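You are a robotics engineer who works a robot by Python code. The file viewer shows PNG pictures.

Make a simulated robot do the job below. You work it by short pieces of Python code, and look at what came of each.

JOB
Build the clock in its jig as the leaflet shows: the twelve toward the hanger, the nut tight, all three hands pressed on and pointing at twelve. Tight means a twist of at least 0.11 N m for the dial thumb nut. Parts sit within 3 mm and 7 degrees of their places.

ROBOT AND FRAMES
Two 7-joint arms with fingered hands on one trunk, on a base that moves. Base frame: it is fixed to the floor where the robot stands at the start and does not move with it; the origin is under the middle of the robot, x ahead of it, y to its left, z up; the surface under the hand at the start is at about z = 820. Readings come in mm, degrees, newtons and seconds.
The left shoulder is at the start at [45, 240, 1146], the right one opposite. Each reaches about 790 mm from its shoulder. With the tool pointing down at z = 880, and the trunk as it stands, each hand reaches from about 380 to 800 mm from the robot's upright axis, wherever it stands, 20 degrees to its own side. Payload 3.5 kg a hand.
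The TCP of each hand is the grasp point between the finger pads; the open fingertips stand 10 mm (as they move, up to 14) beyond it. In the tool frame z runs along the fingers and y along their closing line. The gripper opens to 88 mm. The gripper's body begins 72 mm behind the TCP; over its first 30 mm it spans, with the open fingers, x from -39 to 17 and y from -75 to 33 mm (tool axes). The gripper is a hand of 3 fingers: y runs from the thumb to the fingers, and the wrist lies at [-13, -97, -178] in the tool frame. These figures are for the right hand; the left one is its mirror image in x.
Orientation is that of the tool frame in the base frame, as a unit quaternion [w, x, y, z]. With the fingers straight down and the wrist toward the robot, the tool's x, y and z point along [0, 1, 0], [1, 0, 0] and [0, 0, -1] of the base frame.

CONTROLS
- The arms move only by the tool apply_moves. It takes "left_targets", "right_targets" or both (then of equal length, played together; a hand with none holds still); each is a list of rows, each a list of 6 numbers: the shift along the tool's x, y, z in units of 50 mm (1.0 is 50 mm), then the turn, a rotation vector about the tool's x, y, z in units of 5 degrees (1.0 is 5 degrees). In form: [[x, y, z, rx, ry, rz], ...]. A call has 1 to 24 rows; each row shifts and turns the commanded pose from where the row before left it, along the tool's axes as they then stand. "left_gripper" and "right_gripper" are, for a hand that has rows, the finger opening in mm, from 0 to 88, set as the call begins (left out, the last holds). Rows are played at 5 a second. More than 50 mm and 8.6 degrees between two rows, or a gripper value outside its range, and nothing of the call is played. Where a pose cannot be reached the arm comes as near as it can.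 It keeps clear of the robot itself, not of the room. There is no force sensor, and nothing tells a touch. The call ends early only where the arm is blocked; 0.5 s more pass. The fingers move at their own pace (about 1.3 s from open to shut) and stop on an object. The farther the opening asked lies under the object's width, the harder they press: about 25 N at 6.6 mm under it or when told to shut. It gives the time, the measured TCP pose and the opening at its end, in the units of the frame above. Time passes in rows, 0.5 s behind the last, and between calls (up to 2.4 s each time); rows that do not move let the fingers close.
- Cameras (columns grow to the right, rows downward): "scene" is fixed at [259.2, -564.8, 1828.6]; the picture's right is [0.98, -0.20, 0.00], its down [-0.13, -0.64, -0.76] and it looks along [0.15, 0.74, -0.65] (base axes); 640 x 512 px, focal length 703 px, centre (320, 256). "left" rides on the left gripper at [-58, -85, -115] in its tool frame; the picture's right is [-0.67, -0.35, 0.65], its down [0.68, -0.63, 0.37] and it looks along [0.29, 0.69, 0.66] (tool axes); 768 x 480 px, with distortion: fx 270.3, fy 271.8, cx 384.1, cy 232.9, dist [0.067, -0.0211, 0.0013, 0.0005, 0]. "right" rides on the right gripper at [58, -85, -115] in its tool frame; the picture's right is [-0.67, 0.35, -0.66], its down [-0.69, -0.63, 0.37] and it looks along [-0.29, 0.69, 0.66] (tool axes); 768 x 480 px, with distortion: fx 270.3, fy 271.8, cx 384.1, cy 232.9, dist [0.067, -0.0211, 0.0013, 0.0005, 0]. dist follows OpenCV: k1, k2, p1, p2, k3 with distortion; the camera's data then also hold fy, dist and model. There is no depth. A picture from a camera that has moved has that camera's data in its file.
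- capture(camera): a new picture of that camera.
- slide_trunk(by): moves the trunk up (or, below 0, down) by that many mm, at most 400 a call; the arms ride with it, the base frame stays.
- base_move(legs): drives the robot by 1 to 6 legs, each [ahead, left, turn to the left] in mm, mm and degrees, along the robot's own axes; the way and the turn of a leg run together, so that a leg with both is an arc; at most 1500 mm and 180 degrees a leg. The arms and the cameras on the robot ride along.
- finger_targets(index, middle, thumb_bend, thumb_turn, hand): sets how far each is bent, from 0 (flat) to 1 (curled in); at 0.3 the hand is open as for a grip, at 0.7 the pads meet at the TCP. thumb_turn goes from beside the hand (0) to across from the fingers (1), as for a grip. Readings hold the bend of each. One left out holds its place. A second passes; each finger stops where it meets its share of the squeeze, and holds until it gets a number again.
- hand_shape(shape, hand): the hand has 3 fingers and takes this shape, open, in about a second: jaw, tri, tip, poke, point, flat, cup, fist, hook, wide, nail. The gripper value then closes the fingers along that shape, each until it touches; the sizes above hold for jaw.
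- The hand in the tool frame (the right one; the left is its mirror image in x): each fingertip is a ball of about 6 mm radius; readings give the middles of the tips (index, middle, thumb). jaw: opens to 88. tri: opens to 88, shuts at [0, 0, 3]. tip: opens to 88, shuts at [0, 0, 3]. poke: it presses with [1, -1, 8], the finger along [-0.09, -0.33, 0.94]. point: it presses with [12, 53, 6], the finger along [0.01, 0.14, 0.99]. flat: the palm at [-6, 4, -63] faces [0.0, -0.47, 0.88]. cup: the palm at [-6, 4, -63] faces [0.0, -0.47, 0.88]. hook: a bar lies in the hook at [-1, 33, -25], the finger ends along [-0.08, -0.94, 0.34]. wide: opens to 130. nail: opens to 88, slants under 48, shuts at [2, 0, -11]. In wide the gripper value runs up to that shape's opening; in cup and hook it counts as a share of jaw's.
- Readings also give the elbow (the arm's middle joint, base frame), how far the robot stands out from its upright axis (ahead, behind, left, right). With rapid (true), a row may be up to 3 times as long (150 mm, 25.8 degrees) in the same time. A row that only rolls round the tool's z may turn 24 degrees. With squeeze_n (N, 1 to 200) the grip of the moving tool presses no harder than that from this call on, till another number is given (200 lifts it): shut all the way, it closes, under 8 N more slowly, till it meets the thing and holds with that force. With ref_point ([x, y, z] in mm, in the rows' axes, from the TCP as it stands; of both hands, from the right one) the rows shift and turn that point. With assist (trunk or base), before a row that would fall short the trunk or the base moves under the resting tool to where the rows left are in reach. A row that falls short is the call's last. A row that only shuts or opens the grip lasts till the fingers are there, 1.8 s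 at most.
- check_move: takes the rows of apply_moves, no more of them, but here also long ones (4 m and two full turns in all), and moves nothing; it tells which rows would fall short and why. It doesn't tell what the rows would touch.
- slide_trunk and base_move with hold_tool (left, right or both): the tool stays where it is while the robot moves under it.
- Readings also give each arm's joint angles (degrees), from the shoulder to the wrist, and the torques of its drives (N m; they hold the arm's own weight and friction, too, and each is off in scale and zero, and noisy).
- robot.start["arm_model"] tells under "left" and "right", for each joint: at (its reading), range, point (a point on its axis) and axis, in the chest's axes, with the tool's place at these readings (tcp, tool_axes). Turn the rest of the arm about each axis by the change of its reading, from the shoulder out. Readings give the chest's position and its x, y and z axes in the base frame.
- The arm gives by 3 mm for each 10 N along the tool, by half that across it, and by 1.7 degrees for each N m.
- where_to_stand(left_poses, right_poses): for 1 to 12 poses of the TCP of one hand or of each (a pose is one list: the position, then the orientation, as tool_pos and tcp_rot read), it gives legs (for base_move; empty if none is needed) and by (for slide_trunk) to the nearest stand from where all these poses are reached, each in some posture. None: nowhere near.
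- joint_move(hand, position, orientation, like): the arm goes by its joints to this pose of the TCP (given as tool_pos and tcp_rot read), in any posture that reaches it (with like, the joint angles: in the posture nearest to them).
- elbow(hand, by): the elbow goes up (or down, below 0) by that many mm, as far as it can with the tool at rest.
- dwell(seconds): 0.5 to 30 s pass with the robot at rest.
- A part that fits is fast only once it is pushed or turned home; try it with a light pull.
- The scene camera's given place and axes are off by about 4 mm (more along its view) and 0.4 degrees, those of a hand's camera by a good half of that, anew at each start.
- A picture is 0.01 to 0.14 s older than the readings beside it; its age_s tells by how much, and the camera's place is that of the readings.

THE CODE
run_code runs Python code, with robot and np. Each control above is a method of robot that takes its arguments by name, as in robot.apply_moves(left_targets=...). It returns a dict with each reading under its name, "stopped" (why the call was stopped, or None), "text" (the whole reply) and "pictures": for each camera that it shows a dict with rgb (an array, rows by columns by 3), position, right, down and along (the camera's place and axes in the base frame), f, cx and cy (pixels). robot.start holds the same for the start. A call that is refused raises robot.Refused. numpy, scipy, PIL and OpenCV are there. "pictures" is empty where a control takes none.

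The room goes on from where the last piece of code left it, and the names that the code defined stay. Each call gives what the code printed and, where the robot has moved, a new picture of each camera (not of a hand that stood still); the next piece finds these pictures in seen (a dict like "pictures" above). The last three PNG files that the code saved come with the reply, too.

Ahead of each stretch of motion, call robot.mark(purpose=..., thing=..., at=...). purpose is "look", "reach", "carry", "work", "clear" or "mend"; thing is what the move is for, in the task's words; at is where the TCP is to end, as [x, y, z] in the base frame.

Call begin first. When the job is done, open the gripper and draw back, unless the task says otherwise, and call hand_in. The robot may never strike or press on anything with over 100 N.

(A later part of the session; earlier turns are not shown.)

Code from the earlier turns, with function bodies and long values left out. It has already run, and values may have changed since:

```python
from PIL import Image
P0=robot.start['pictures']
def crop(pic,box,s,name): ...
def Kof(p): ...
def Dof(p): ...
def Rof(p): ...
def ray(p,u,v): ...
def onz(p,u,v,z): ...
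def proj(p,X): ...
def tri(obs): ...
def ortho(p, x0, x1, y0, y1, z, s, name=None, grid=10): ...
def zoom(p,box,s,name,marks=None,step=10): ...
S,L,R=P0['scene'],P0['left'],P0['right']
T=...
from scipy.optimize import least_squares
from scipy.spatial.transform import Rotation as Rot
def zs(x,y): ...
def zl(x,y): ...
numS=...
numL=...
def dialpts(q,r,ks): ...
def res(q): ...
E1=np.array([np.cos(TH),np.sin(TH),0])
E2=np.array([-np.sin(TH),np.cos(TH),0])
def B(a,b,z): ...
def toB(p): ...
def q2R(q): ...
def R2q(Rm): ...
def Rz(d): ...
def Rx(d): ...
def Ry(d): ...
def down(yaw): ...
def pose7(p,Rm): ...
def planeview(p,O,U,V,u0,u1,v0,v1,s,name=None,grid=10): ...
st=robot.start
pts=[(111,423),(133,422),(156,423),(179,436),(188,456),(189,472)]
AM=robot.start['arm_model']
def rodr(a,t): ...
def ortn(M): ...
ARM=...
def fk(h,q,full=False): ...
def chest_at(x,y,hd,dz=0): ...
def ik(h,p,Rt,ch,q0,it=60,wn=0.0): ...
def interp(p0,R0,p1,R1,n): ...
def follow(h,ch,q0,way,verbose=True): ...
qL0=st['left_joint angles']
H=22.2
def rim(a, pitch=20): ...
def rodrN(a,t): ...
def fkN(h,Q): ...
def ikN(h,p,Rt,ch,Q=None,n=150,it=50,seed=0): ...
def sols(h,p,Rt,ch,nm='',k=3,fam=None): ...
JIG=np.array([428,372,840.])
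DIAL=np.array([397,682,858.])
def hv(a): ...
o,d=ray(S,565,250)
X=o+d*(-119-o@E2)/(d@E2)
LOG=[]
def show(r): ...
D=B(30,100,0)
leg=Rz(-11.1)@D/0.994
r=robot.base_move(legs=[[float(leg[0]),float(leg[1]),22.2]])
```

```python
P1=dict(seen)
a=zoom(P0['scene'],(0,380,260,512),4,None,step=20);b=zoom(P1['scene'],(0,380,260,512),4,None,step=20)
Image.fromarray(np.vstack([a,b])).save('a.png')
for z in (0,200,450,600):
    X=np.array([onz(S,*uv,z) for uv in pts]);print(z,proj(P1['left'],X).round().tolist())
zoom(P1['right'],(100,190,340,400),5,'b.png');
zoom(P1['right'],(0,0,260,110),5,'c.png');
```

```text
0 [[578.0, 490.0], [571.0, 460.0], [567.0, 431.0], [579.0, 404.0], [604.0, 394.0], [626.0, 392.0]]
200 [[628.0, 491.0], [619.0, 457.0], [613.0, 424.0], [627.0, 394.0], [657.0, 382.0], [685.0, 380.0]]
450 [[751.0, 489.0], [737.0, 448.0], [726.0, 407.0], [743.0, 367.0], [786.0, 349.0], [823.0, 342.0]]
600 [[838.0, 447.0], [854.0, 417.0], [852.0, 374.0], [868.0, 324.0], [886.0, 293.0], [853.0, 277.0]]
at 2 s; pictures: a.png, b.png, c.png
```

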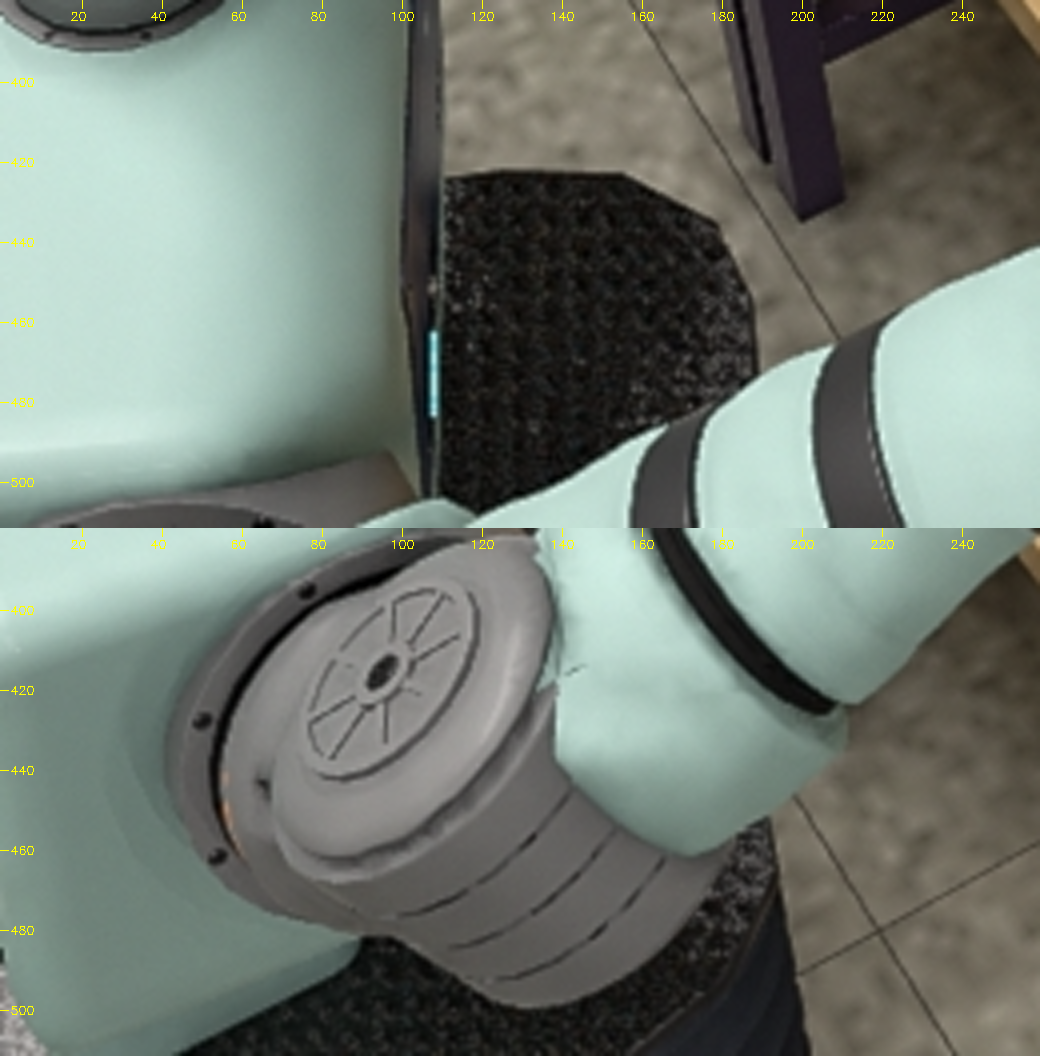

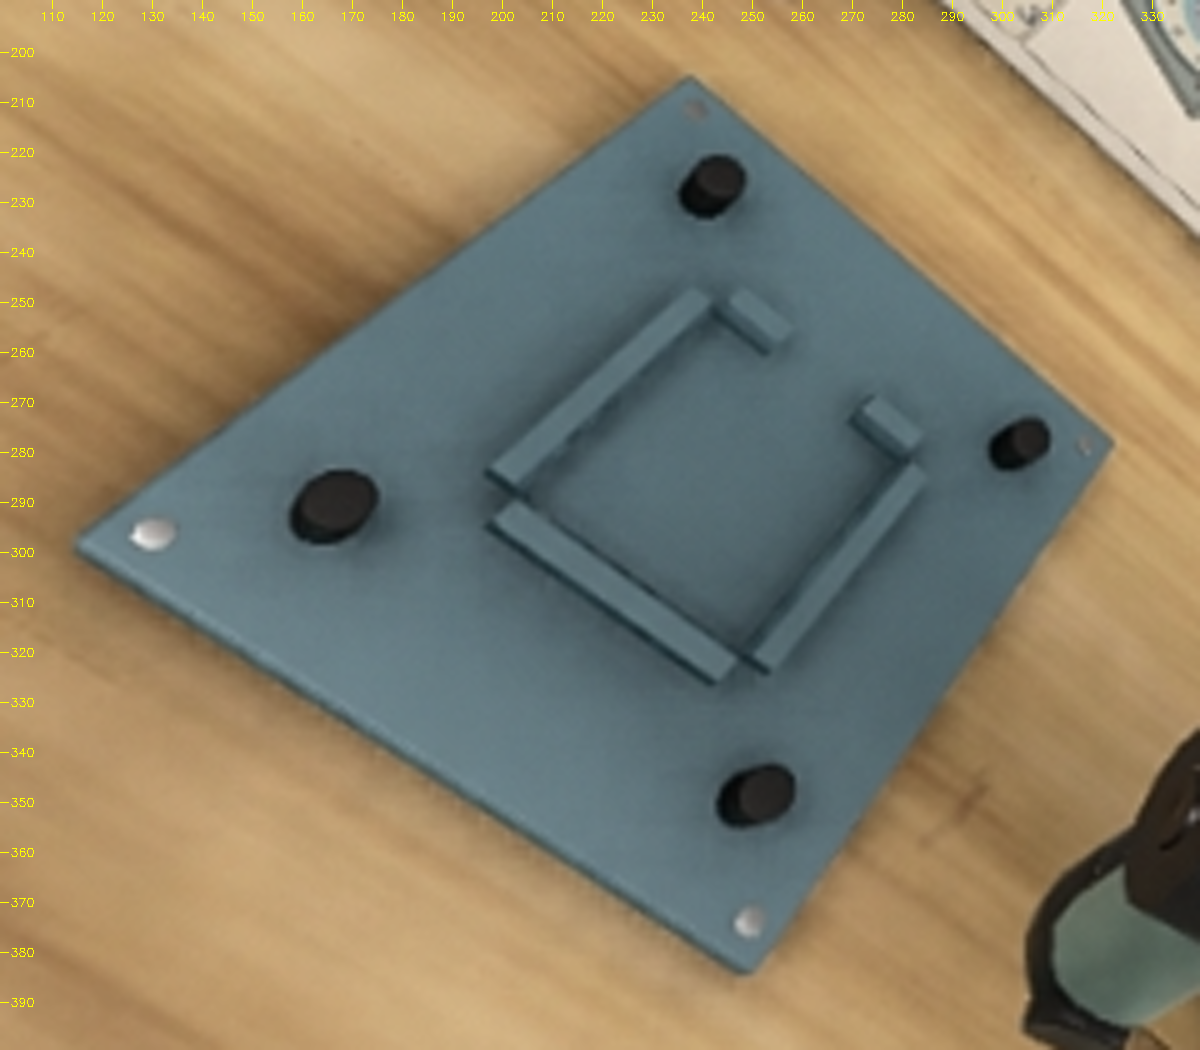

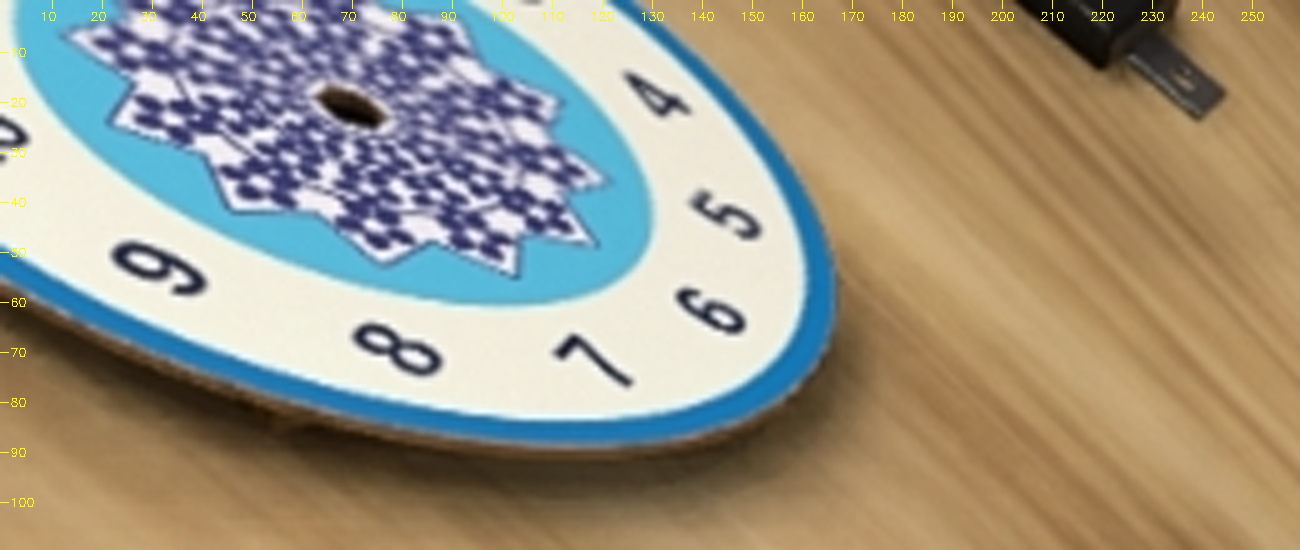

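```python
pts2=[(158,512),(168,504),(178,495),(190,478),(193,464),(191,453)]
for z in (600,700,800,900,1000):
    X1=np.array([onz(S,*uv,z) for uv in pts])[:,:2]
    X2=np.array([Rz(-22.2)@(onz(S,*uv,z)-[-9.6,103.1,0]) for uv in pts2])[:,:2]
    print(z,X1.round().tolist(),'|',X2.round().tolist())
R1,L1=P1['right'],P1['left']
zoom(L1,(570,0,768,150),6,'a.png');
zoom(L1,(360,130,510,260),8,'b.png');
zoom(P1['scene'],(280,300,480,490),6,'c.png');
```

```text
600 [[6.0, 393.0], [51.0, 386.0], [99.0, 374.0], [144.0, 332.0], [160.0, 280.0], [159.0, 243.0]] | [[124.0, 21.0], [146.0, 26.0], [170.0, 32.0], [205.0, 53.0], [224.0, 78.0], [232.0, 103.0]]
700 [[27.0, 315.0], [68.0, 309.0], [112.0, 298.0], [154.0, 259.0], [168.0, 212.0], [167.0, 177.0]] | [[113.0, -39.0], [134.0, -35.0], [156.0, -29.0], [188.0, -10.0], [205.0, 13.0], [213.0, 36.0]]
800 [[47.0, 237.0], [85.0, 231.0], [125.0, 221.0], [163.0, 186.0], [176.0, 143.0], [176.0, 112.0]] | [[103.0, -100.0], [122.0, -96.0], [142.0, -90.0], [171.0, -73.0], [187.0, -52.0], [193.0, -31.0]]
900 [[68.0, 159.0], [102.0, 154.0], [138.0, 145.0], [172.0, 113.0], [184.0, 74.0], [184.0, 46.0]] | [[93.0, -160.0], [110.0, -156.0], [128.0, -151.0], [154.0, -136.0], [168.0, -117.0], [174.0, -98.0]]
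1000 [[88.0, 81.0], [119.0, 77.0], [151.0, 68.0], [182.0, 40.0], [192.0, 5.0], [192.0, -20.0]] | [[82.0, -220.0], [98.0, -217.0], [114.0, -213.0], [137.0, -199.0], [150.0, -182.0], [155.0, -165.0]]
at 2 s; pictures: a.png, b.png, c.png
```

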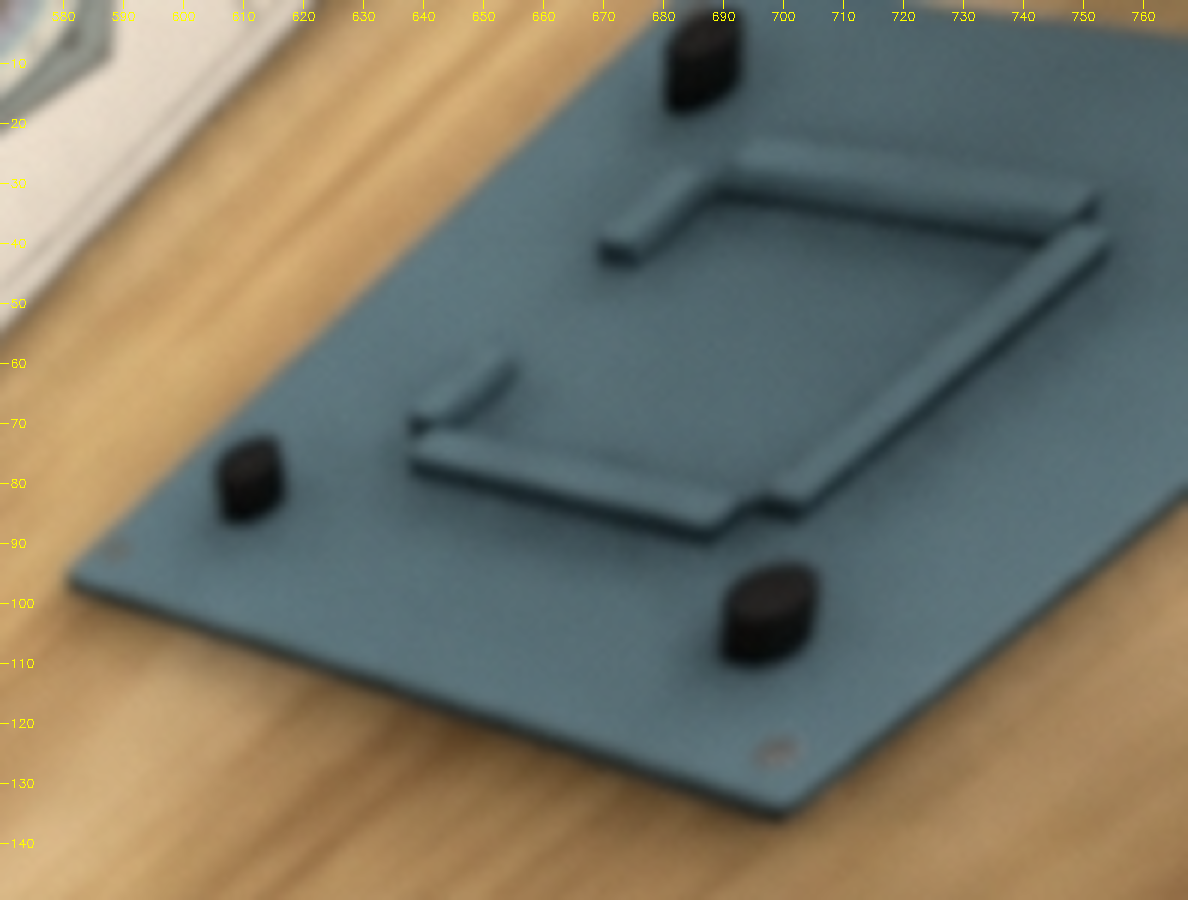

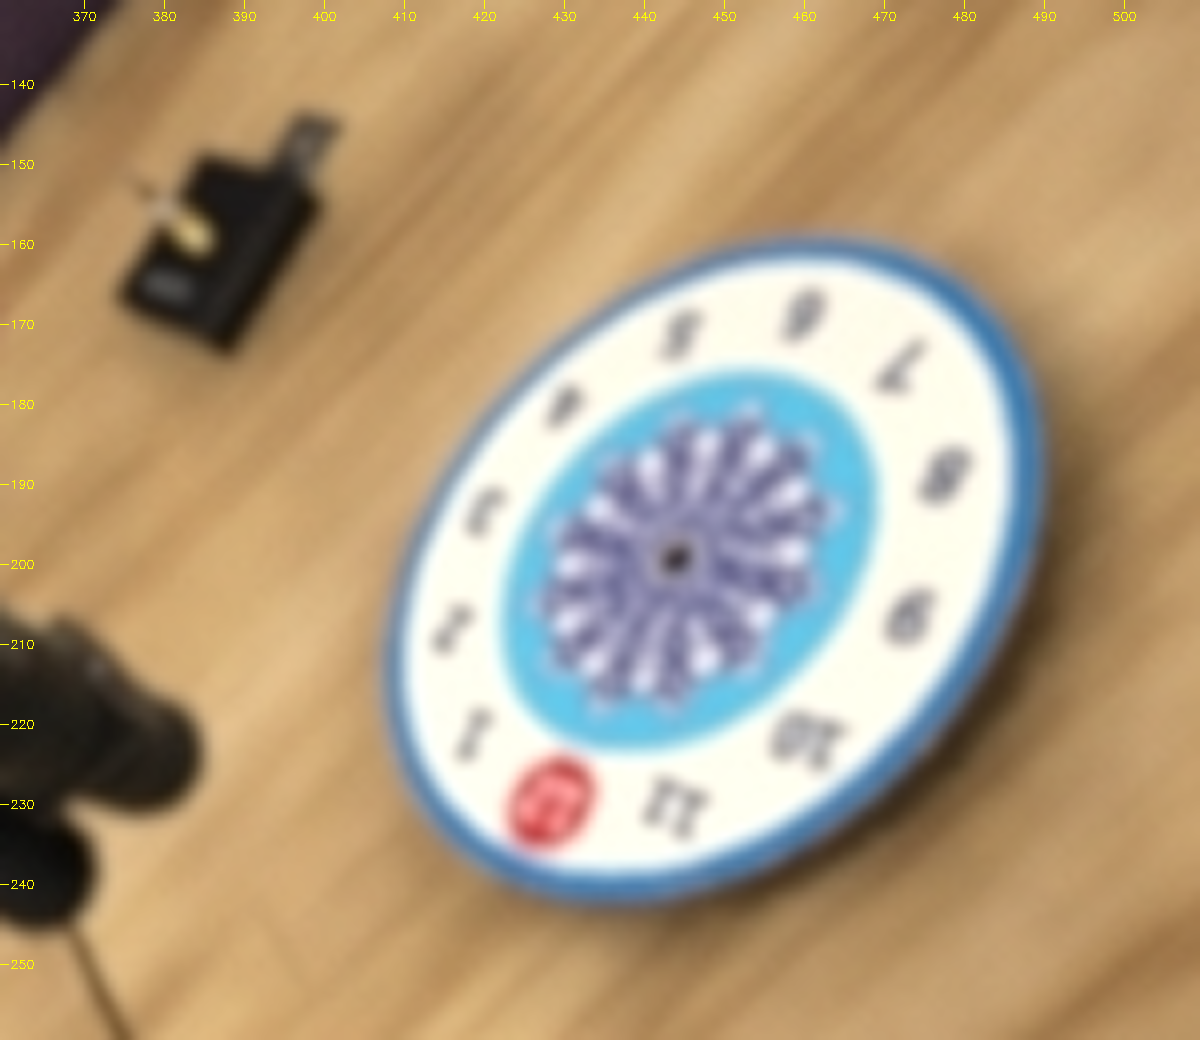

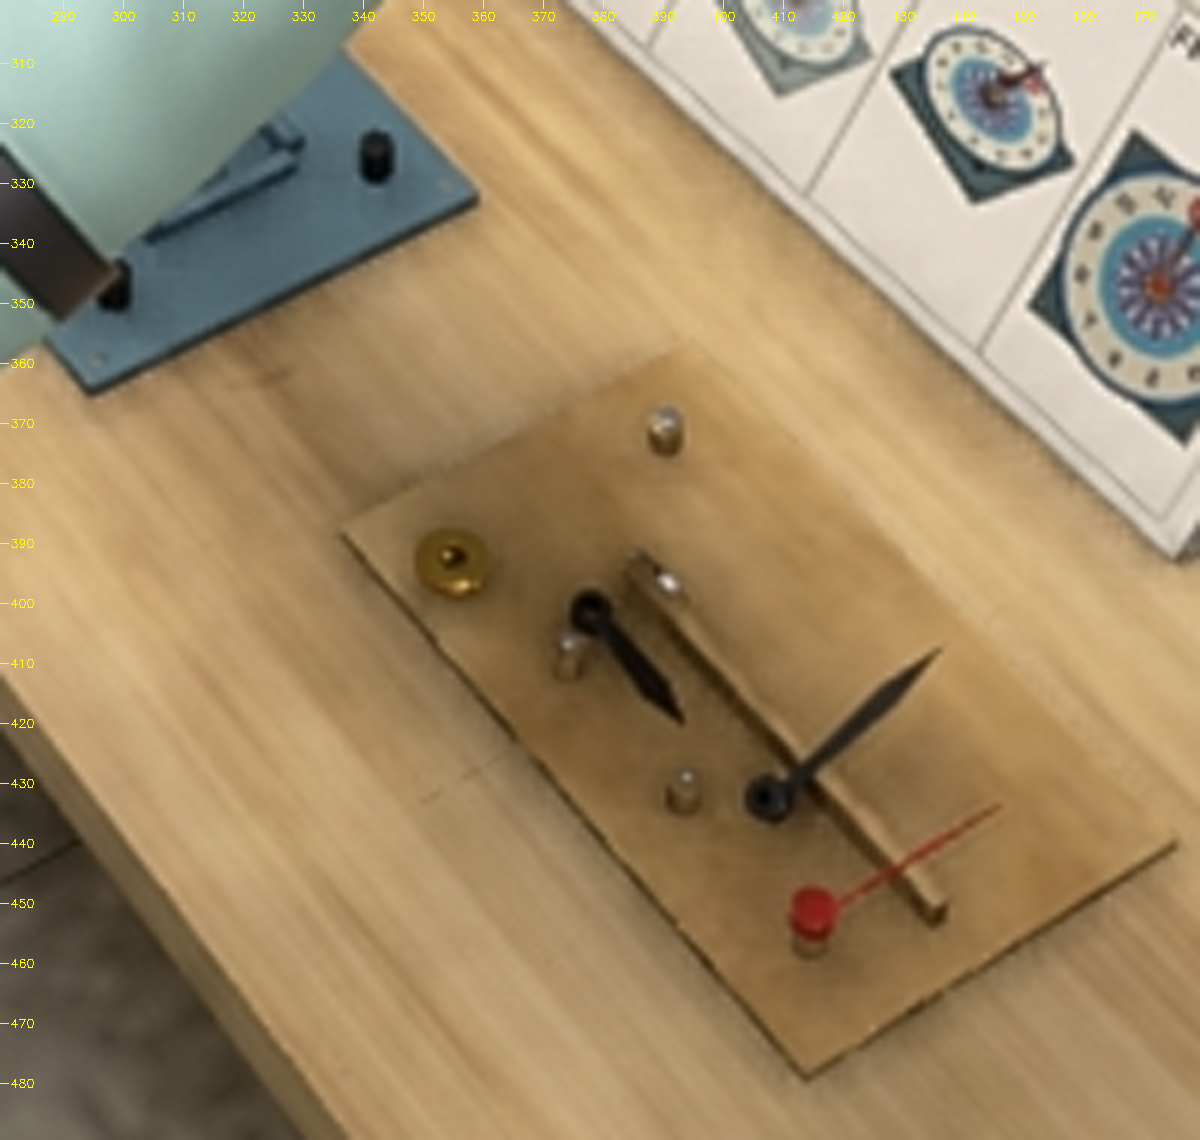

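```python
PICS={'S':('scene',S),'L0':('left',L),'R0':('right',R),'L1':('left',L1),'R1':('right',R1)}
OBS={}
def ob(pt,pic,u,v,s=0.5): OBS.setdefault(pt,{})[pic]=(u,v,s)
nm={id(S):'S',id(L):'L0',id(R):'R0'}
for k,o in T.items():
    if k.startswith('shaft') or k.startswith('tray') : 
        for p,u,v in o: ob(k,nm[id(p)],u,v,1.0)
    else:
        for p,u,v in o: ob(k,nm[id(p)],u,v,0.5)
for k in numS: ob('n%d'%k,'S',*numS[k]);ob('n%d'%k,'L0',*numL[k])
del OBS['dial 12']
def z8(x,y): return (360+x/8-.5,130+y/8-.5)
for k,xy in {12:(552,803),1:(474,735),2:(452,629),3:(485,511),4:(565,406),5:(682,335),6:(803,314),7:(902,367),8:(945,475),9:(910,617),10:(807,741),11:(675,806)}.items(): ob('n%d'%k,'L1',*z8(*xy))
ob('dial c','L1',*z8(675,558),0.3)
def z5(x,y): return (x/5-.5,y/5-.5)
for k,xy in {4:(657,96),5:(726,215),6:(711,311),7:(594,362),8:(397,350),9:(160,269)}.items(): ob('n%d'%k,'R1',*z5(*xy),0.8)
ob('dial c','R1',*z5(351,107),0.4)
for k,d in {'sFR':{'L0':(511.3,209.7),'R1':(316.6,278.5),'S':(353.5,330.3),'R0':(16.5,106)},'sNR':{'L0':(628.3,241.7),'R1':(249.2,373.7),'S':(295.8,359.3)},
 'sNL':{'L0':(567,349),'R1':(130,296.3),'L1':(698.7,124.7),'S':(260.3,316)},'sFL':{'L0':(466.7,288.7),'R1':(238.8,211.3),'L1':(588,91)},
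 'pFL':{'R1':(243.7,224.7),'L1':(611.3,76),'L0':(477.7,281.3)},'pNL':{'R1':(167.7,289.7),'L1':(699,98.5),'L0':(554.3,323.3),'S':(271.3,312.7)},
 'pFR':{'R1':(305.5,277),'L1':(688,5),'L0':(513,219.3),'S':(342,323.3)},'pNR':{'R1':(253,348),'L0':(599.3,245.3)}}.items():
    for pc,uv in d.items(): ob(k,pc,*uv)
ob('shaft white top','L1',*z8(156,205),1);ob('shaft base','L1',*z8(203,243),1);ob('shaft tip','L1',*z8(127,180),1)
ob('nut','S',355,392.3);ob('hr hub','S',377.7,400.3);ob('peg hr','S',374.3,406)
for k,uv in {'sec top':(435.5,445.3),'min tip':(444.5,379.7),'min hub':(416,416.5)}.items(): pass
CAL={'scene':np.zeros(6),'left':np.zeros(6),'right':np.zeros(6)}
def corr(p,c,e=None):
    q=dict(p);Rc=Rof(p);c=np.array(c) if e is None else np.array(c)+e
    Rn=Rot.from_rotvec(np.radians(c[3:])).as_matrix().T@Rc
    q['position']=np.array(p['position'])+Rc.T@c[:3];q['right'],q['down'],q['along']=Rn;return q
PE={}
def cp(n): cam,p=PICS[n];return corr(p,CAL[cam],PE.get(n))
PTS={}
def BA(extra=None,verbose=True):
    from scipy.sparse import lil_matrix
    names=[k for k in OBS if len(OBS[k])>=2];pics=[n for n in PICS if any(n in OBS[k] for k in names)];cams=['scene','left','right']
    X0=[tri([(cp(n),u,v) for n,(u,v,s) in OBS[k].items()])[0] for k in names]
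    x0=np.r_[np.concatenate([CAL[c] for c in cams]),np.concatenate([PE.get(n,np.zeros(6)) for n in pics]),np.ravel(X0)]
    idx={n:[(i,*OBS[k][n]) for i,k in enumerate(names) if n in OBS[k]] for n in pics};idx={n:np.array(v) for n,v in idx.items()}
    o1=18;o2=18+6*len(pics)
    def res(x):
        X=x[o2:].reshape(-1,3);out=[x[:6]/[3,3,5,.3,.3,.3],x[6:12]/[1.5,1.5,2,.2,.2,.2],x[12:18]/[1.5,1.5,2,.2,.2,.2]]
        for j,n in enumerate(pics):
            cam,p=PICS[n];e=x[o1+6*j:o1+6*j+6];ci=cams.index(cam)
            out.append(e/(np.array([.35,.35,.35,.1,.1,.1]) if cam!='scene' else 1e-3))
            a=idx[n];uv=proj(corr(p,x[6*ci:6*ci+6],e),X[a[:,0].astype(int)]);out.append(((uv-a[:,1:3])/a[:,3:4]).ravel())
        if extra: out.append(np.array(extra(dict(zip(names,X)),dict(zip(cams,x[:18].reshape(3,6))))))
        return np.concatenate(out)
    s=least_squares(res,x0,loss='soft_l1',f_scale=2,x_scale='jac',max_nfev=30);x=s.x
    for i,c in enumerate(cams):CAL[c]=x[6*i:6*i+6]
    for j,n in enumerate(pics):PE[n]=x[o1+6*j:o1+6*j+6]
    for i,k in enumerate(names):PTS[k]=x[o2+3*i:o2+3*i+3]
    if verbose:
        print('rms',np.sqrt(np.mean(s.fun**2)),CAL)
    return s
s_=BA()
for k,v in PTS.items(): print('%-16s'%k,v,toB(v)[:2],{n:round(float(np.linalg.norm(proj(cp(n),v)[0]-o[:2])),1) for n,o in OBS[k].items()})
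```

```text
rms 0.3924579753474649 {'scene': array([-1.01, -1.9 ,  1.15, -0.08,  0.12, -0.18]), 'left': array([-1.65,  1.38, -1.04,  0.  , -0.08,  0.05]), 'right': array([ 0.5 ,  1.86,  2.98, -0.07,  0.  , -0.03])}
sec top          [542.    48.09 847.24] [ 519.99 -160.27] {'S': 0.2, 'L0': 0.2, 'R0': 0.3}
sec tip          [605.27  73.5  841.41] [ 588.18 -160.64] {'S': 0.5, 'L0': 0.6, 'R0': 0.3}
min tip          [596.24 106.59 871.48] [ 592.32 -126.59] {'S': 0.3, 'L0': 0.1, 'R0': 0.3}
min hub          [542.97  90.81 837.48] [ 537.03 -121.08] {'S': 0.1, 'L0': 0.1, 'R0': 0.1}
hr tip           [529.54 123.24 829.6 ] [536.85 -85.98] {'S': 0.6, 'L0': 0.3, 'R0': 0.7}
hr hub           [512.1  165.04 836.36] [536.5  -40.69] {'L0': 0.2, 'R0': 0.2, 'S': 0.0}
peg washer       [551.57 223.45 842.33] [595.11  -1.51] {'S': 0.2, 'L0': 0.2, 'R0': 0.3}
peg min          [521.87  98.32 842.16] [ 520.33 -106.15] {'S': 0.2, 'L0': 0.1, 'R0': 0.2}
peg hr           [501.   149.3  843.57] [520.28 -51.06] {'L0': 0.1, 'R0': 0.1, 'S': 0.3}
nut              [477.04 190.14 836.66] [513.52  -4.2 ] {'L0': 0.1, 'R0': 0.2, 'S': 0.3}
washer           [533.72 169.35 840.2 ] [558.14 -44.87] {'S': 0.5, 'L0': 0.2, 'R0': 0.4}
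tray c1          [531.31  11.15 826.3 ] [ 496.13 -190.42] {'S': 0.2, 'R0': 0.2}
tray c2          [654.46  60.82 826.24] [ 628.92 -190.97] {'S': 0.1, 'R0': 0.1}
tray c3          [571.87 263.38 826.32] [629.    27.78] {'L0': 0.5, 'R0': 0.4}
tray c4          [448.74 212.84 826.06] [495.89  27.51] {'L0': 0.0, 'R0': 0.0}
dial c           [401.29 699.27 846.51] [635.75 495.81] {'S': 0.2, 'L0': 0.0, 'L1': 0.1, 'R1': 0.1}
shaft tip        [604.91 826.01 872.48] [872.17 536.22] {'S': 0.4, 'L0': 0.3, 'L1': 0.6}
shaft white top  [604.33 825.03 858.55] [871.26 535.53] {'S': 0.3, 'L0': 0.4, 'L1': 0.2}
shaft base       [604.08 825.09 838.26] [871.05 535.68] {'S': 0.3, 'L0': 0.4, 'L1': 0.2}
n12              [356.96 739.89 846.58] [610.06 550.16] {'S': 0.1, 'L0': 0.1, 'L1': 0.1}
n1               [383.59 756.43 846.51] [640.97 555.42] {'S': 0.3, 'L0': 0.1, 'L1': 0.2}
n2               [414.65 757.41 846.66] [670.1  544.59] {'S': 0.1, 'L0': 0.1, 'L1': 0.2}
n3               [442.41 743.23 846.43] [690.43 520.97] {'S': 0.1, 'L0': 0.2, 'L1': 0.1}
n4               [459.25 717.41 846.15] [696.27 490.7 ] {'S': 0.1, 'L0': 0.1, 'L1': 0.2, 'R1': 0.2}
n5               [459.55 685.67 846.35] [684.55 461.2 ] {'S': 0.1, 'L0': 0.1, 'L1': 0.3, 'R1': 0.2}
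n6               [445.25 657.89 846.47] [660.82 440.89] {'S': 0.1, 'L0': 0.1, 'L1': 0.0, 'R1': 0.1}
n7               [418.16 641.83 846.09] [629.67 436.25] {'S': 0.3, 'L0': 0.2, 'L1': 0.1, 'R1': 0.3}
n8               [387.57 640.54 846.08] [600.86 446.62] {'S': 0.1, 'L0': 0.1, 'L1': 0.1, 'R1': 0.1}
n9               [360.12 655.32 845.93] [581.03 470.67] {'S': 0.2, 'L0': 0.1, 'L1': 0.1, 'R1': 0.2}
n10              [343.67 681.6  845.97] [575.73 501.22] {'S': 0.2, 'L0': 0.1, 'L1': 0.1}
n11              [342.61 711.95 846.51] [586.21 529.72] {'S': 0.2, 'L0': 0.2, 'L1': 0.1}
sFR              [511.43 339.06 831.8 ] [601.62 120.69] {'L0': 0.1, 'R1': 0.1, 'S': 0.4, 'R0': 0.1}
sNR              [388.09 289.09 831.34] [468.55 121.03] {'L0': 0.1, 'R1': 0.2, 'S': 0.4}
sNL              [338.03 412.62 831.97] [468.88 254.31] {'L0': 0.3, 'R1': 0.5, 'L1': 0.8, 'S': 0.7}
sFL              [462.23 463.22 831.86] [602.99 254.23] {'L0': 0.8, 'R1': 0.1, 'L1': 0.8}
pFL              [452.22 440.46 846.16] [585.12 236.94] {'R1': 0.3, 'L1': 0.2, 'L0': 0.2}
pNL              [360.44 402.77 845.28] [485.91 236.72] {'R1': 0.1, 'L1': 0.4, 'L0': 0.2, 'S': 0.5}
pFR              [489.15 348.39 846.29] [584.53 137.74] {'R1': 0.3, 'L1': 0.4, 'L0': 0.2, 'S': 0.3}
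pNR              [400.45 309.76 836.7 ] [487.81 135.49] {'R1': 0.1, 'L0': 0.1}
at 2 s; pictures: none, as the robot has not moved
```

```python
last=r
CMD={h:(np.array(r[h+'_tool_pos']),q2R(r[h+'_tcp_rot'])) for h in ('left','right')}
def meas(h,r=None):
    r=r or last;return np.array(r[h+'_tool_pos']),q2R(r[h+'_tcp_rot'])
def rows_of(p0,R0,poses):
    rows=[]
    for p,Rm in poses:
        d=R0.T@(p-p0)/50;rv=np.degrees(Rot.from_matrix(R0.T@Rm).as_rotvec())/5
        rows.append([float(v) for v in np.r_[d,rv]]);p0,R0=p,Rm
    return rows
def path(p0,R0,way,v=45,w=8.0):
    out=[]
    for it in way:
        p1,R1=np.array(it[0],float),it[1] if it[1] is not None else R0;vv=it[2] if len(it)>2 else v
        ang=np.degrees(np.linalg.norm(Rot.from_matrix(R0.T@R1).as_rotvec()))
        n=max(1,int(np.ceil(max(np.linalg.norm(p1-p0)/vv,ang/w)-1e-6)))
        out+=interp(p0,R0,p1,R1,n);p0,R0=p1,R1
    return out
def virt(p,Rm,stand):  # target as it would lie for the robot standing at stand, moved to the present stand
    x,y,hd=last['robot x, y, heading'];A=Rz(hd-stand[2])
    return A@(np.array(p,float)-[stand[0],stand[1],0])+[x,y,0],A@Rm
def chk(h,way,stand=None,start=None):
    p0,R0=CMD[h];ps=[(np.array(p,float),Rm) if stand is None else virt(p,Rm,stand) for p,Rm in way]
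    t=robot.check_move(**{h+'_targets':rows_of(p0,R0,ps)})['text'];print(t);
def stB(a,b,h=22.2): s=B(a,b,0);return (s[0],s[1],h)
MV=np.array([604,825,834.])
for sd in [stB(160,400),stB(160,480),stB(140,400,5),stB(130,350,0)]:
    print(sd);chk('left',[(MV+[0,0,80],down(-47)),(MV,down(-47))],sd)
    sols('left',MV,down(-47),chest_at(*sd))
```

```text
(np.float64(-2.9970211577876853), np.float64(430.80275981495265), 22.2)
left hand would fall short: row 1, 2 (row 1: the arm is stretched; short by 28.0 mm and 4.0 degrees; the last pose is in reach with the trunk moved by -150.0 mm; with assist the robot looks for a place from which the rows are in reach)
left fingertips at the last pose, as now bent (base frame): [[626.0, 458.0, 834.0], [637.0, 467.0, 833.0], [562.0, 534.0, 835.0]]
          none 36
(np.float64(-33.22428410326506), np.float64(504.87240659975225), 22.2)
left hand would fall short: row 1, 2 (row 1: the arm is stretched; short by 34.0 mm and 4.0 degrees; the last pose is in reach with the trunk moved by -200.0 mm; with assist the robot looks for a place from which the rows are in reach)
left fingertips at the last pose, as now bent (base frame): [[657.0, 384.0, 834.0], [668.0, 393.0, 833.0], [593.0, 460.0, 835.0]]
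          none 41
(np.float64(-21.514432853987557), np.float64(423.2459440785833), 5)
every row is in reach
left fingertips at the last pose, as now bent (base frame): [[508.0, 643.0, 835.0], [516.0, 655.0, 834.0], [424.0, 696.0, 836.0]]
          48 [ 79  23  98  21  -8 -92 -64] mar 19 elB [ 571  592 1076] elz 1057..1105
          42 [ 78  44 -94  21 -47  68  82] mar 19 elB [ 573  640 1093] elz 1058..1105
(np.float64(-11.881099361164189), np.float64(373.17400696989887), 0)
every row is in reach
left fingertips at the last pose, as now bent (base frame): [[431.0, 729.0, 835.0], [438.0, 741.0, 834.0], [343.0, 775.0, 836.0]]
          44 [  70   33   78   22   20 -100  -61] mar 20 elB [ 573  565 1063] elz 1053..1108
          43 [ 73  55 -92  22 -45  72  76] mar 20 elB [ 574  612 1094] elz 1054..1108
at 2 s; pictures: scene
```

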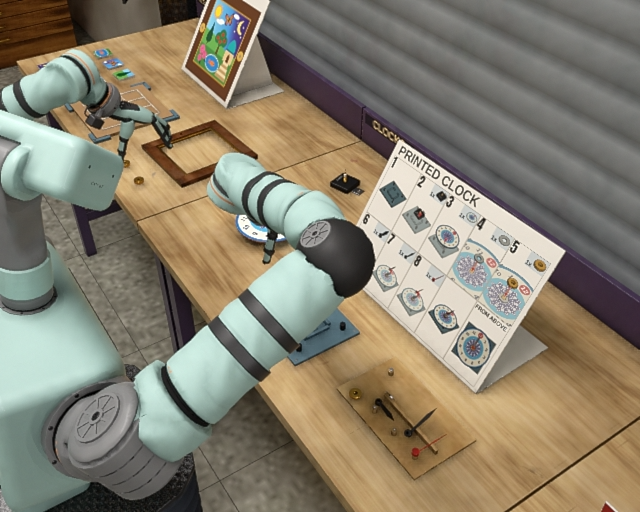

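```python
for sd,dz in [(stB(140,375,0),0),(stB(140,375,0),-60),(stB(145,400,-5),0),(stB(145,380,8),-80)]:
    print(np.round(sd),dz);sols('left',MV,down(-47),chest_at(*sd,dz))
def bview(p,a0,a1,b0,b1,z,s,name=None,grid=10):
    # bench top view: up = e1, left = e2; labels are -e2 (columns) and -e1 (rows)
    return planeview(p,[0,0,z],-E2,-E1,-b1,-b0,-a1,-a0,s,name,grid)
a=bview(cp('S'),820,920,480,590,838,5);b=bview(cp('L1'),820,920,480,590,838,5);c=bview(cp('L0'),820,920,480,590,838,5);d=bview(cp('R1'),820,920,480,590,824,5)
Image.fromarray(np.vstack([np.hstack([a,b]),np.hstack([c,d])])).save('a.png')
a=bview(cp('R1'),490,580,140,235,837,6);b=bview(cp('L0'),490,580,140,235,837,6);c=bview(cp('L1'),490,580,140,235,837,6);d=bview(cp('S'),490,580,140,235,837,6)
Image.fromarray(np.vstack([np.hstack([a,b]),np.hstack([c,d])])).save('b.png')
```

```text
[-12. 400.   0.] 0
          44 [  70   23   81   38   21 -108  -58] mar 36 elB [ 576  544 1041] elz 1015..1144
          42 [ 74  60 -93  38 -44  62  85] mar 36 elB [ 581  659 1112] elz 1017..1145
[-12. 400.   0.] -60
          42 [  77   21   86   46   17 -119  -53] mar 44 elB [ 583  520 1010] elz 963..1135
          41 [ 80  67 -93  46 -49  63  92] mar 44 elB [ 577  679 1092] elz 966..1136
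[-17. 425.  -5.] 0
          45 [  51   28   43   52   65 -113  -36] mar 50 elB [566 589 981] elz 980..1173
          43 [ 71  70 -91  52 -44  53  93] mar 50 elB [ 594  695 1129] elz 984..1175
[ -9. 407.   8.] -80
          47 [  88   19   99   32   -7 -106  -58] mar 30 elB [ 571  557 1034] elz 989..1095
          41 [ 85  51 -87  32 -60  72  90] mar 30 elB [ 567  662 1060] elz 992..1095
at 2 s; pictures: a.png, b.png
```

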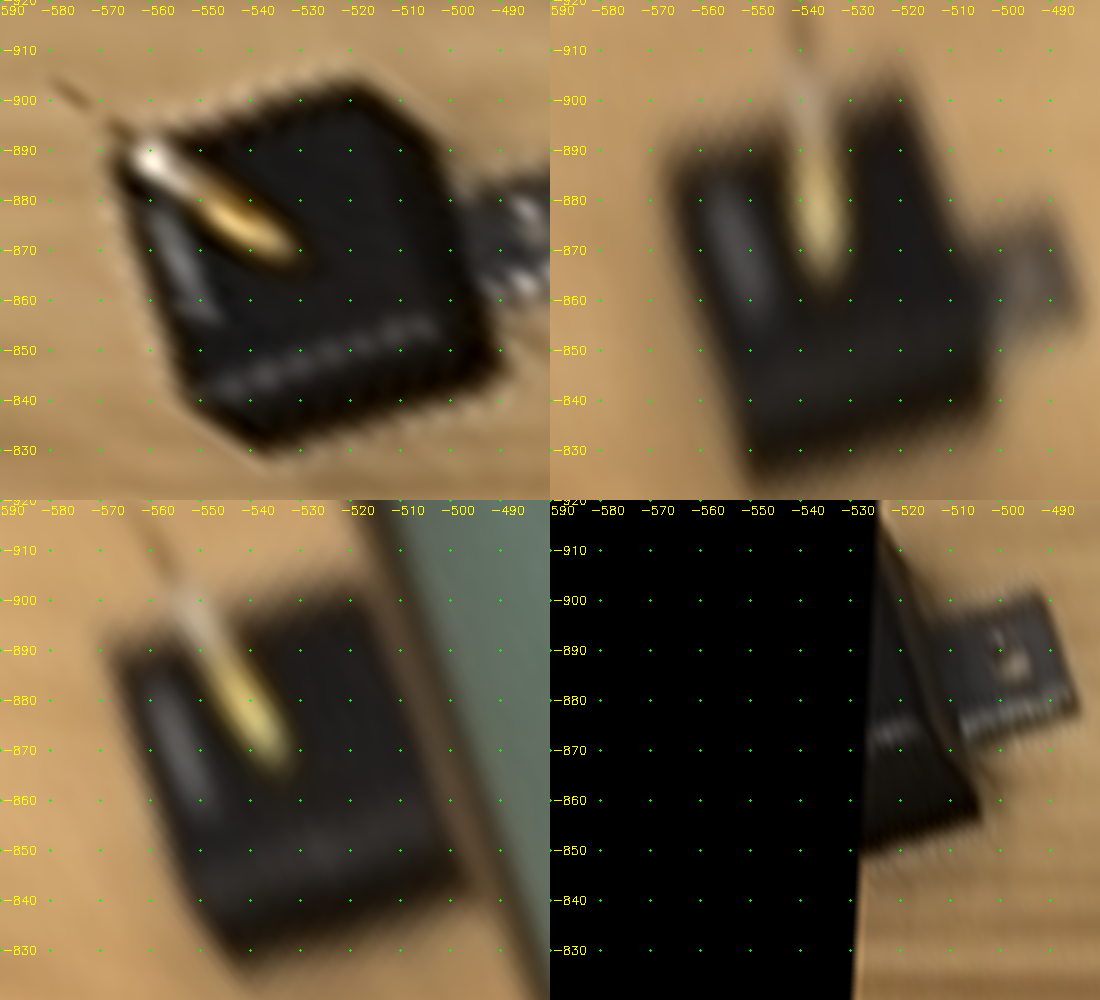

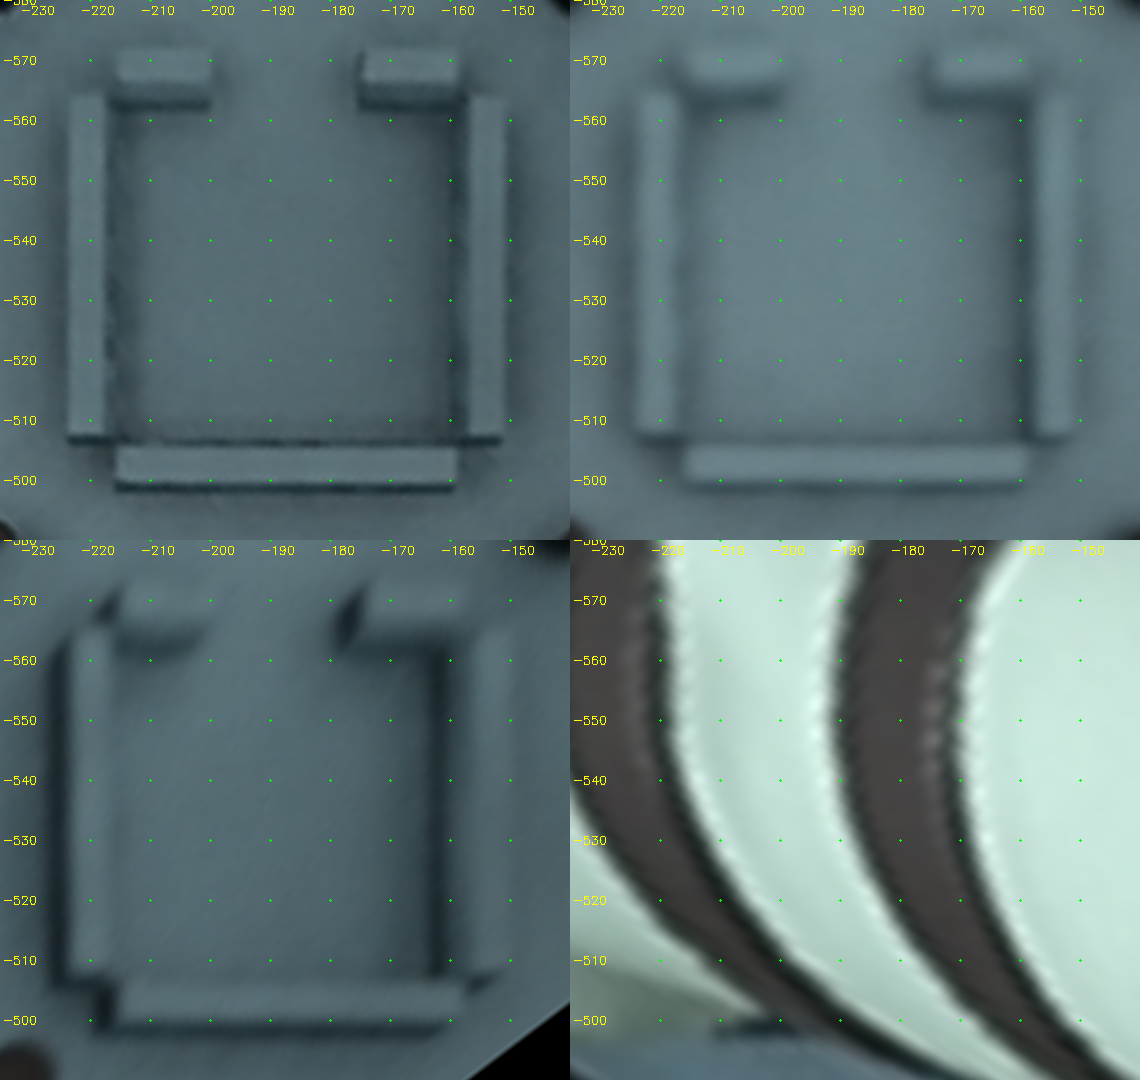

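```python
def upd(r):
    global last;last=r;LOG.append(r)
def sync(hs=('left','right')):
    for h in hs: CMD[h]=meas(h)
def drive(sd,**k):
    x,y,hd=last['robot x, y, heading'];dt=sd[2]-hd;D=np.array([sd[0]-x,sd[1]-y,0])
    leg=Rz(-(hd+dt/2))@D/np.sinc(np.radians(dt/2)/np.pi)
    r=robot.base_move(legs=[[float(leg[0]),float(leg[1]),float(dt)]],**k);upd(r);sync();show(r);return r
def play(L_=None,R_=None,gl=None,gr=None,quiet=False,**k):
    n=max(len(L_ or []),len(R_ or []));seqs={}
    for h,ps in (('left',L_),('right',R_)):
        if ps: seqs[h]=list(ps)+[ps[-1]]*(n-len(ps))
    for i in range(0,n,24):
        a=dict(k)
        for h,ps in seqs.items():
            a[h+'_targets']=rows_of(*CMD[h],ps[i:i+24])
            g=gl if h=='left' else gr
            if g is not None and i==0:a[h+'_gripper']=g
        r=robot.apply_moves(**a);upd(r)
        for h,ps in seqs.items(): CMD[h]=ps[min(i+23,n-1)]
        if r['stopped']: print('STOPPED',r['text']);break
    if not quiet:
        print('t',r['t'],'chest',r['chest position'])
        for h in seqs:
            p,Rm=meas(h);print(h,p,'B',toB(p),'err',p-CMD[h][0],'rot err',np.degrees(Rot.from_matrix(Rm@CMD[h][1].T).as_rotvec()),'w',r[h+'_gripper_width'],'\n   q',r[h+'_joint angles'],'el',r[h+'_elbow'],'tips',r[h+'_fingertips'])
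    return r
def go(h,way,g=None,v=45,w=8.0,hold=0,**k):
    ps=path(*CMD[h],way,v,w);ps+=[ps[-1]]*hold
    return play(**({'L_':ps,'gl':g} if h=='left' else {'R_':ps,'gr':g}),**k)
robot.mark(purpose='reach',thing='clock movement',at=[604,825,835])
drive(stB(140,375,0))
chk('left',[(MV+[0,0,65],down(-50)),(MV,down(-50))])
```

```text
t 4.7 stopped None base [-11.3, 402.3, 0.4] chest [0.5, 406.5, 1148.7]
left [345.5, 834.7, 1092.7] yaw 0.2 z [-0. -0. -1.] w 87.4 q [-21.1, 84.5, 57.3, 125.2, 118.3, -98.9, 57.0] el [9.4, 944.8, 1145.8]
right [449.6, 463.4, 1061.4] yaw 0.4 z [-0. -0. -1.] w 87.7 q [123.7, 33.2, -89.8, 104.1, -129.9, 92.9, -107.4] el [328.9, 171.7, 1307.3]
every row is in reach
left fingertips at the last pose, as now bent (base frame): [[631.0, 784.0, 834.0], [642.0, 792.0, 833.0], [571.0, 863.0, 835.0]]
at 5 s; pictures: scene, right, left
```

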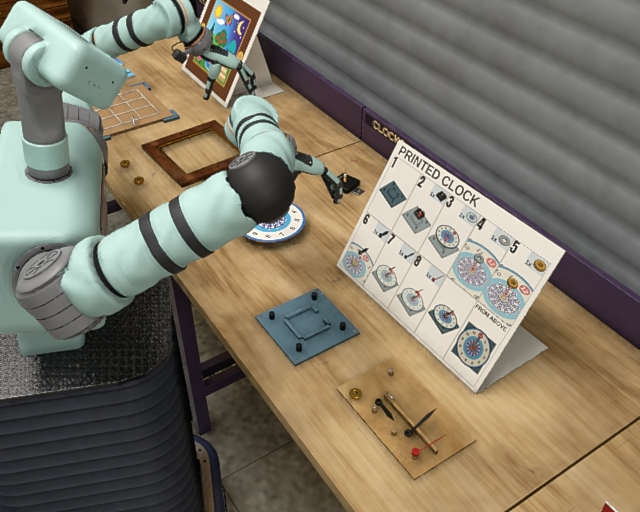

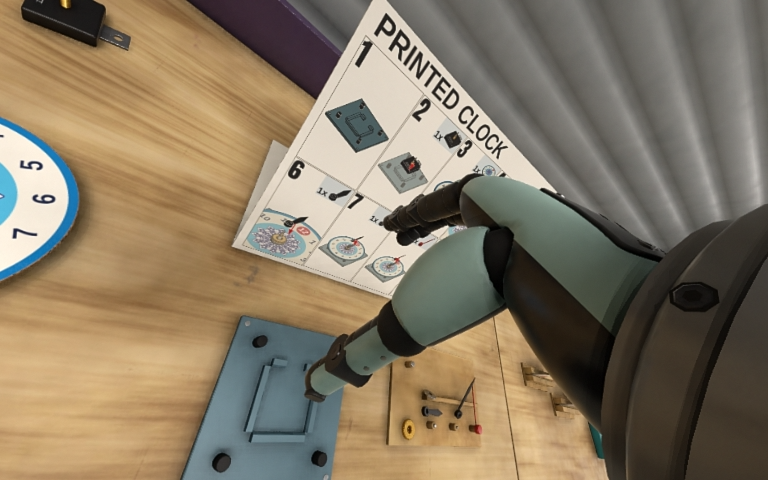

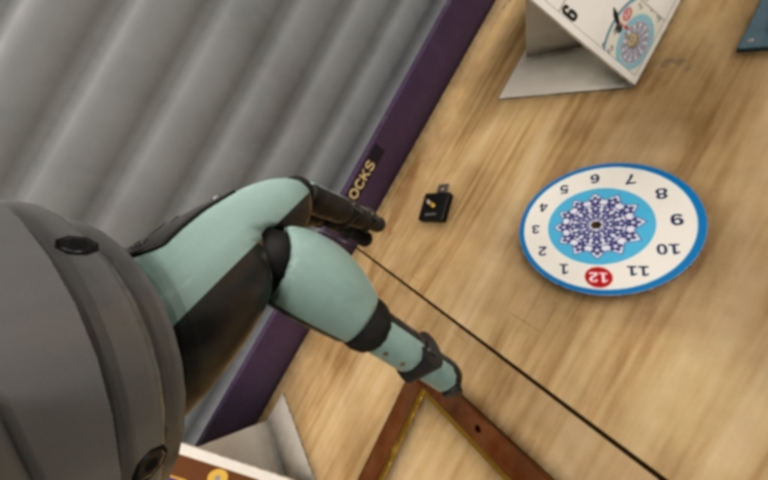

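```python
PICS['R2']=('right',seen['right']);PICS['L2']=('left',seen['left']);PICS['S2']=('scene',seen['scene'])
robot.mark(purpose='reach',thing='clock movement',at=[604,825,835])
r=go('left',[([604,825,895],down(-50))],g=78)
```

```text
t 7.4 chest [3.4, 404.8, 1147.9]
left [602.6 824.3 897.6] B [869.38 535.51 897.6 ] err [-1.4 -0.7  2.6] rot err [-0.19  0.18 -0.01] w 77.5 
   q [57.6, 54.5, -22.4, 46.4, 116.3, -90.6, -33.8] el [266.4, 838.3, 1066.9] tips [[-4.9, 44.5, 2.8], [8.6, 45.0, 3.6], [0.0, -46.5, 3.3]]
at 7 s; pictures: scene, left
```

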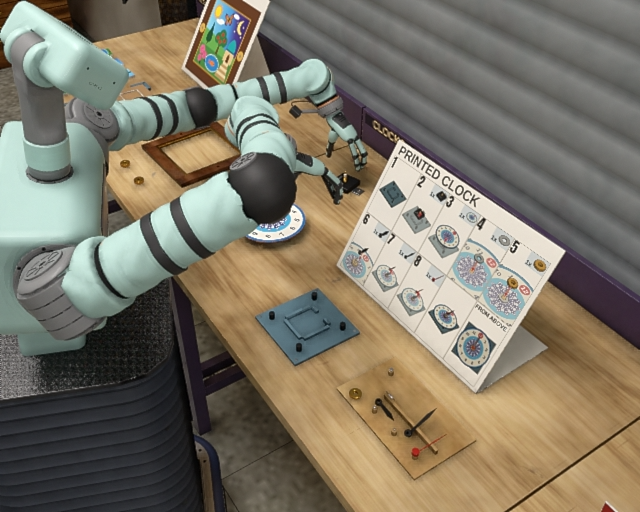

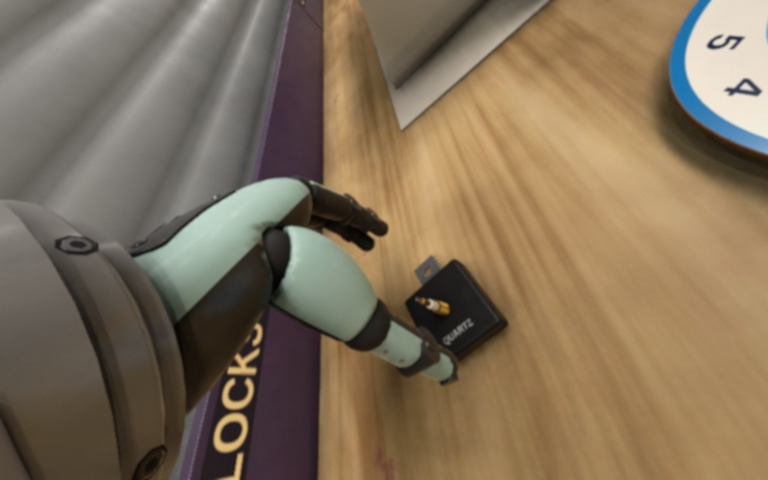

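```python
PICS['L3']=('left',seen['left'])
zoom(cp('L3'),(390,240,520,375),8,'a.png');
zoom(cp('R2'),(10,0,140,65),9,'b.png');
zoom(cp('L2'),(405,170,470,235),14,'c.png');
```

```text
at 7 s; pictures: a.png, b.png, c.png
```

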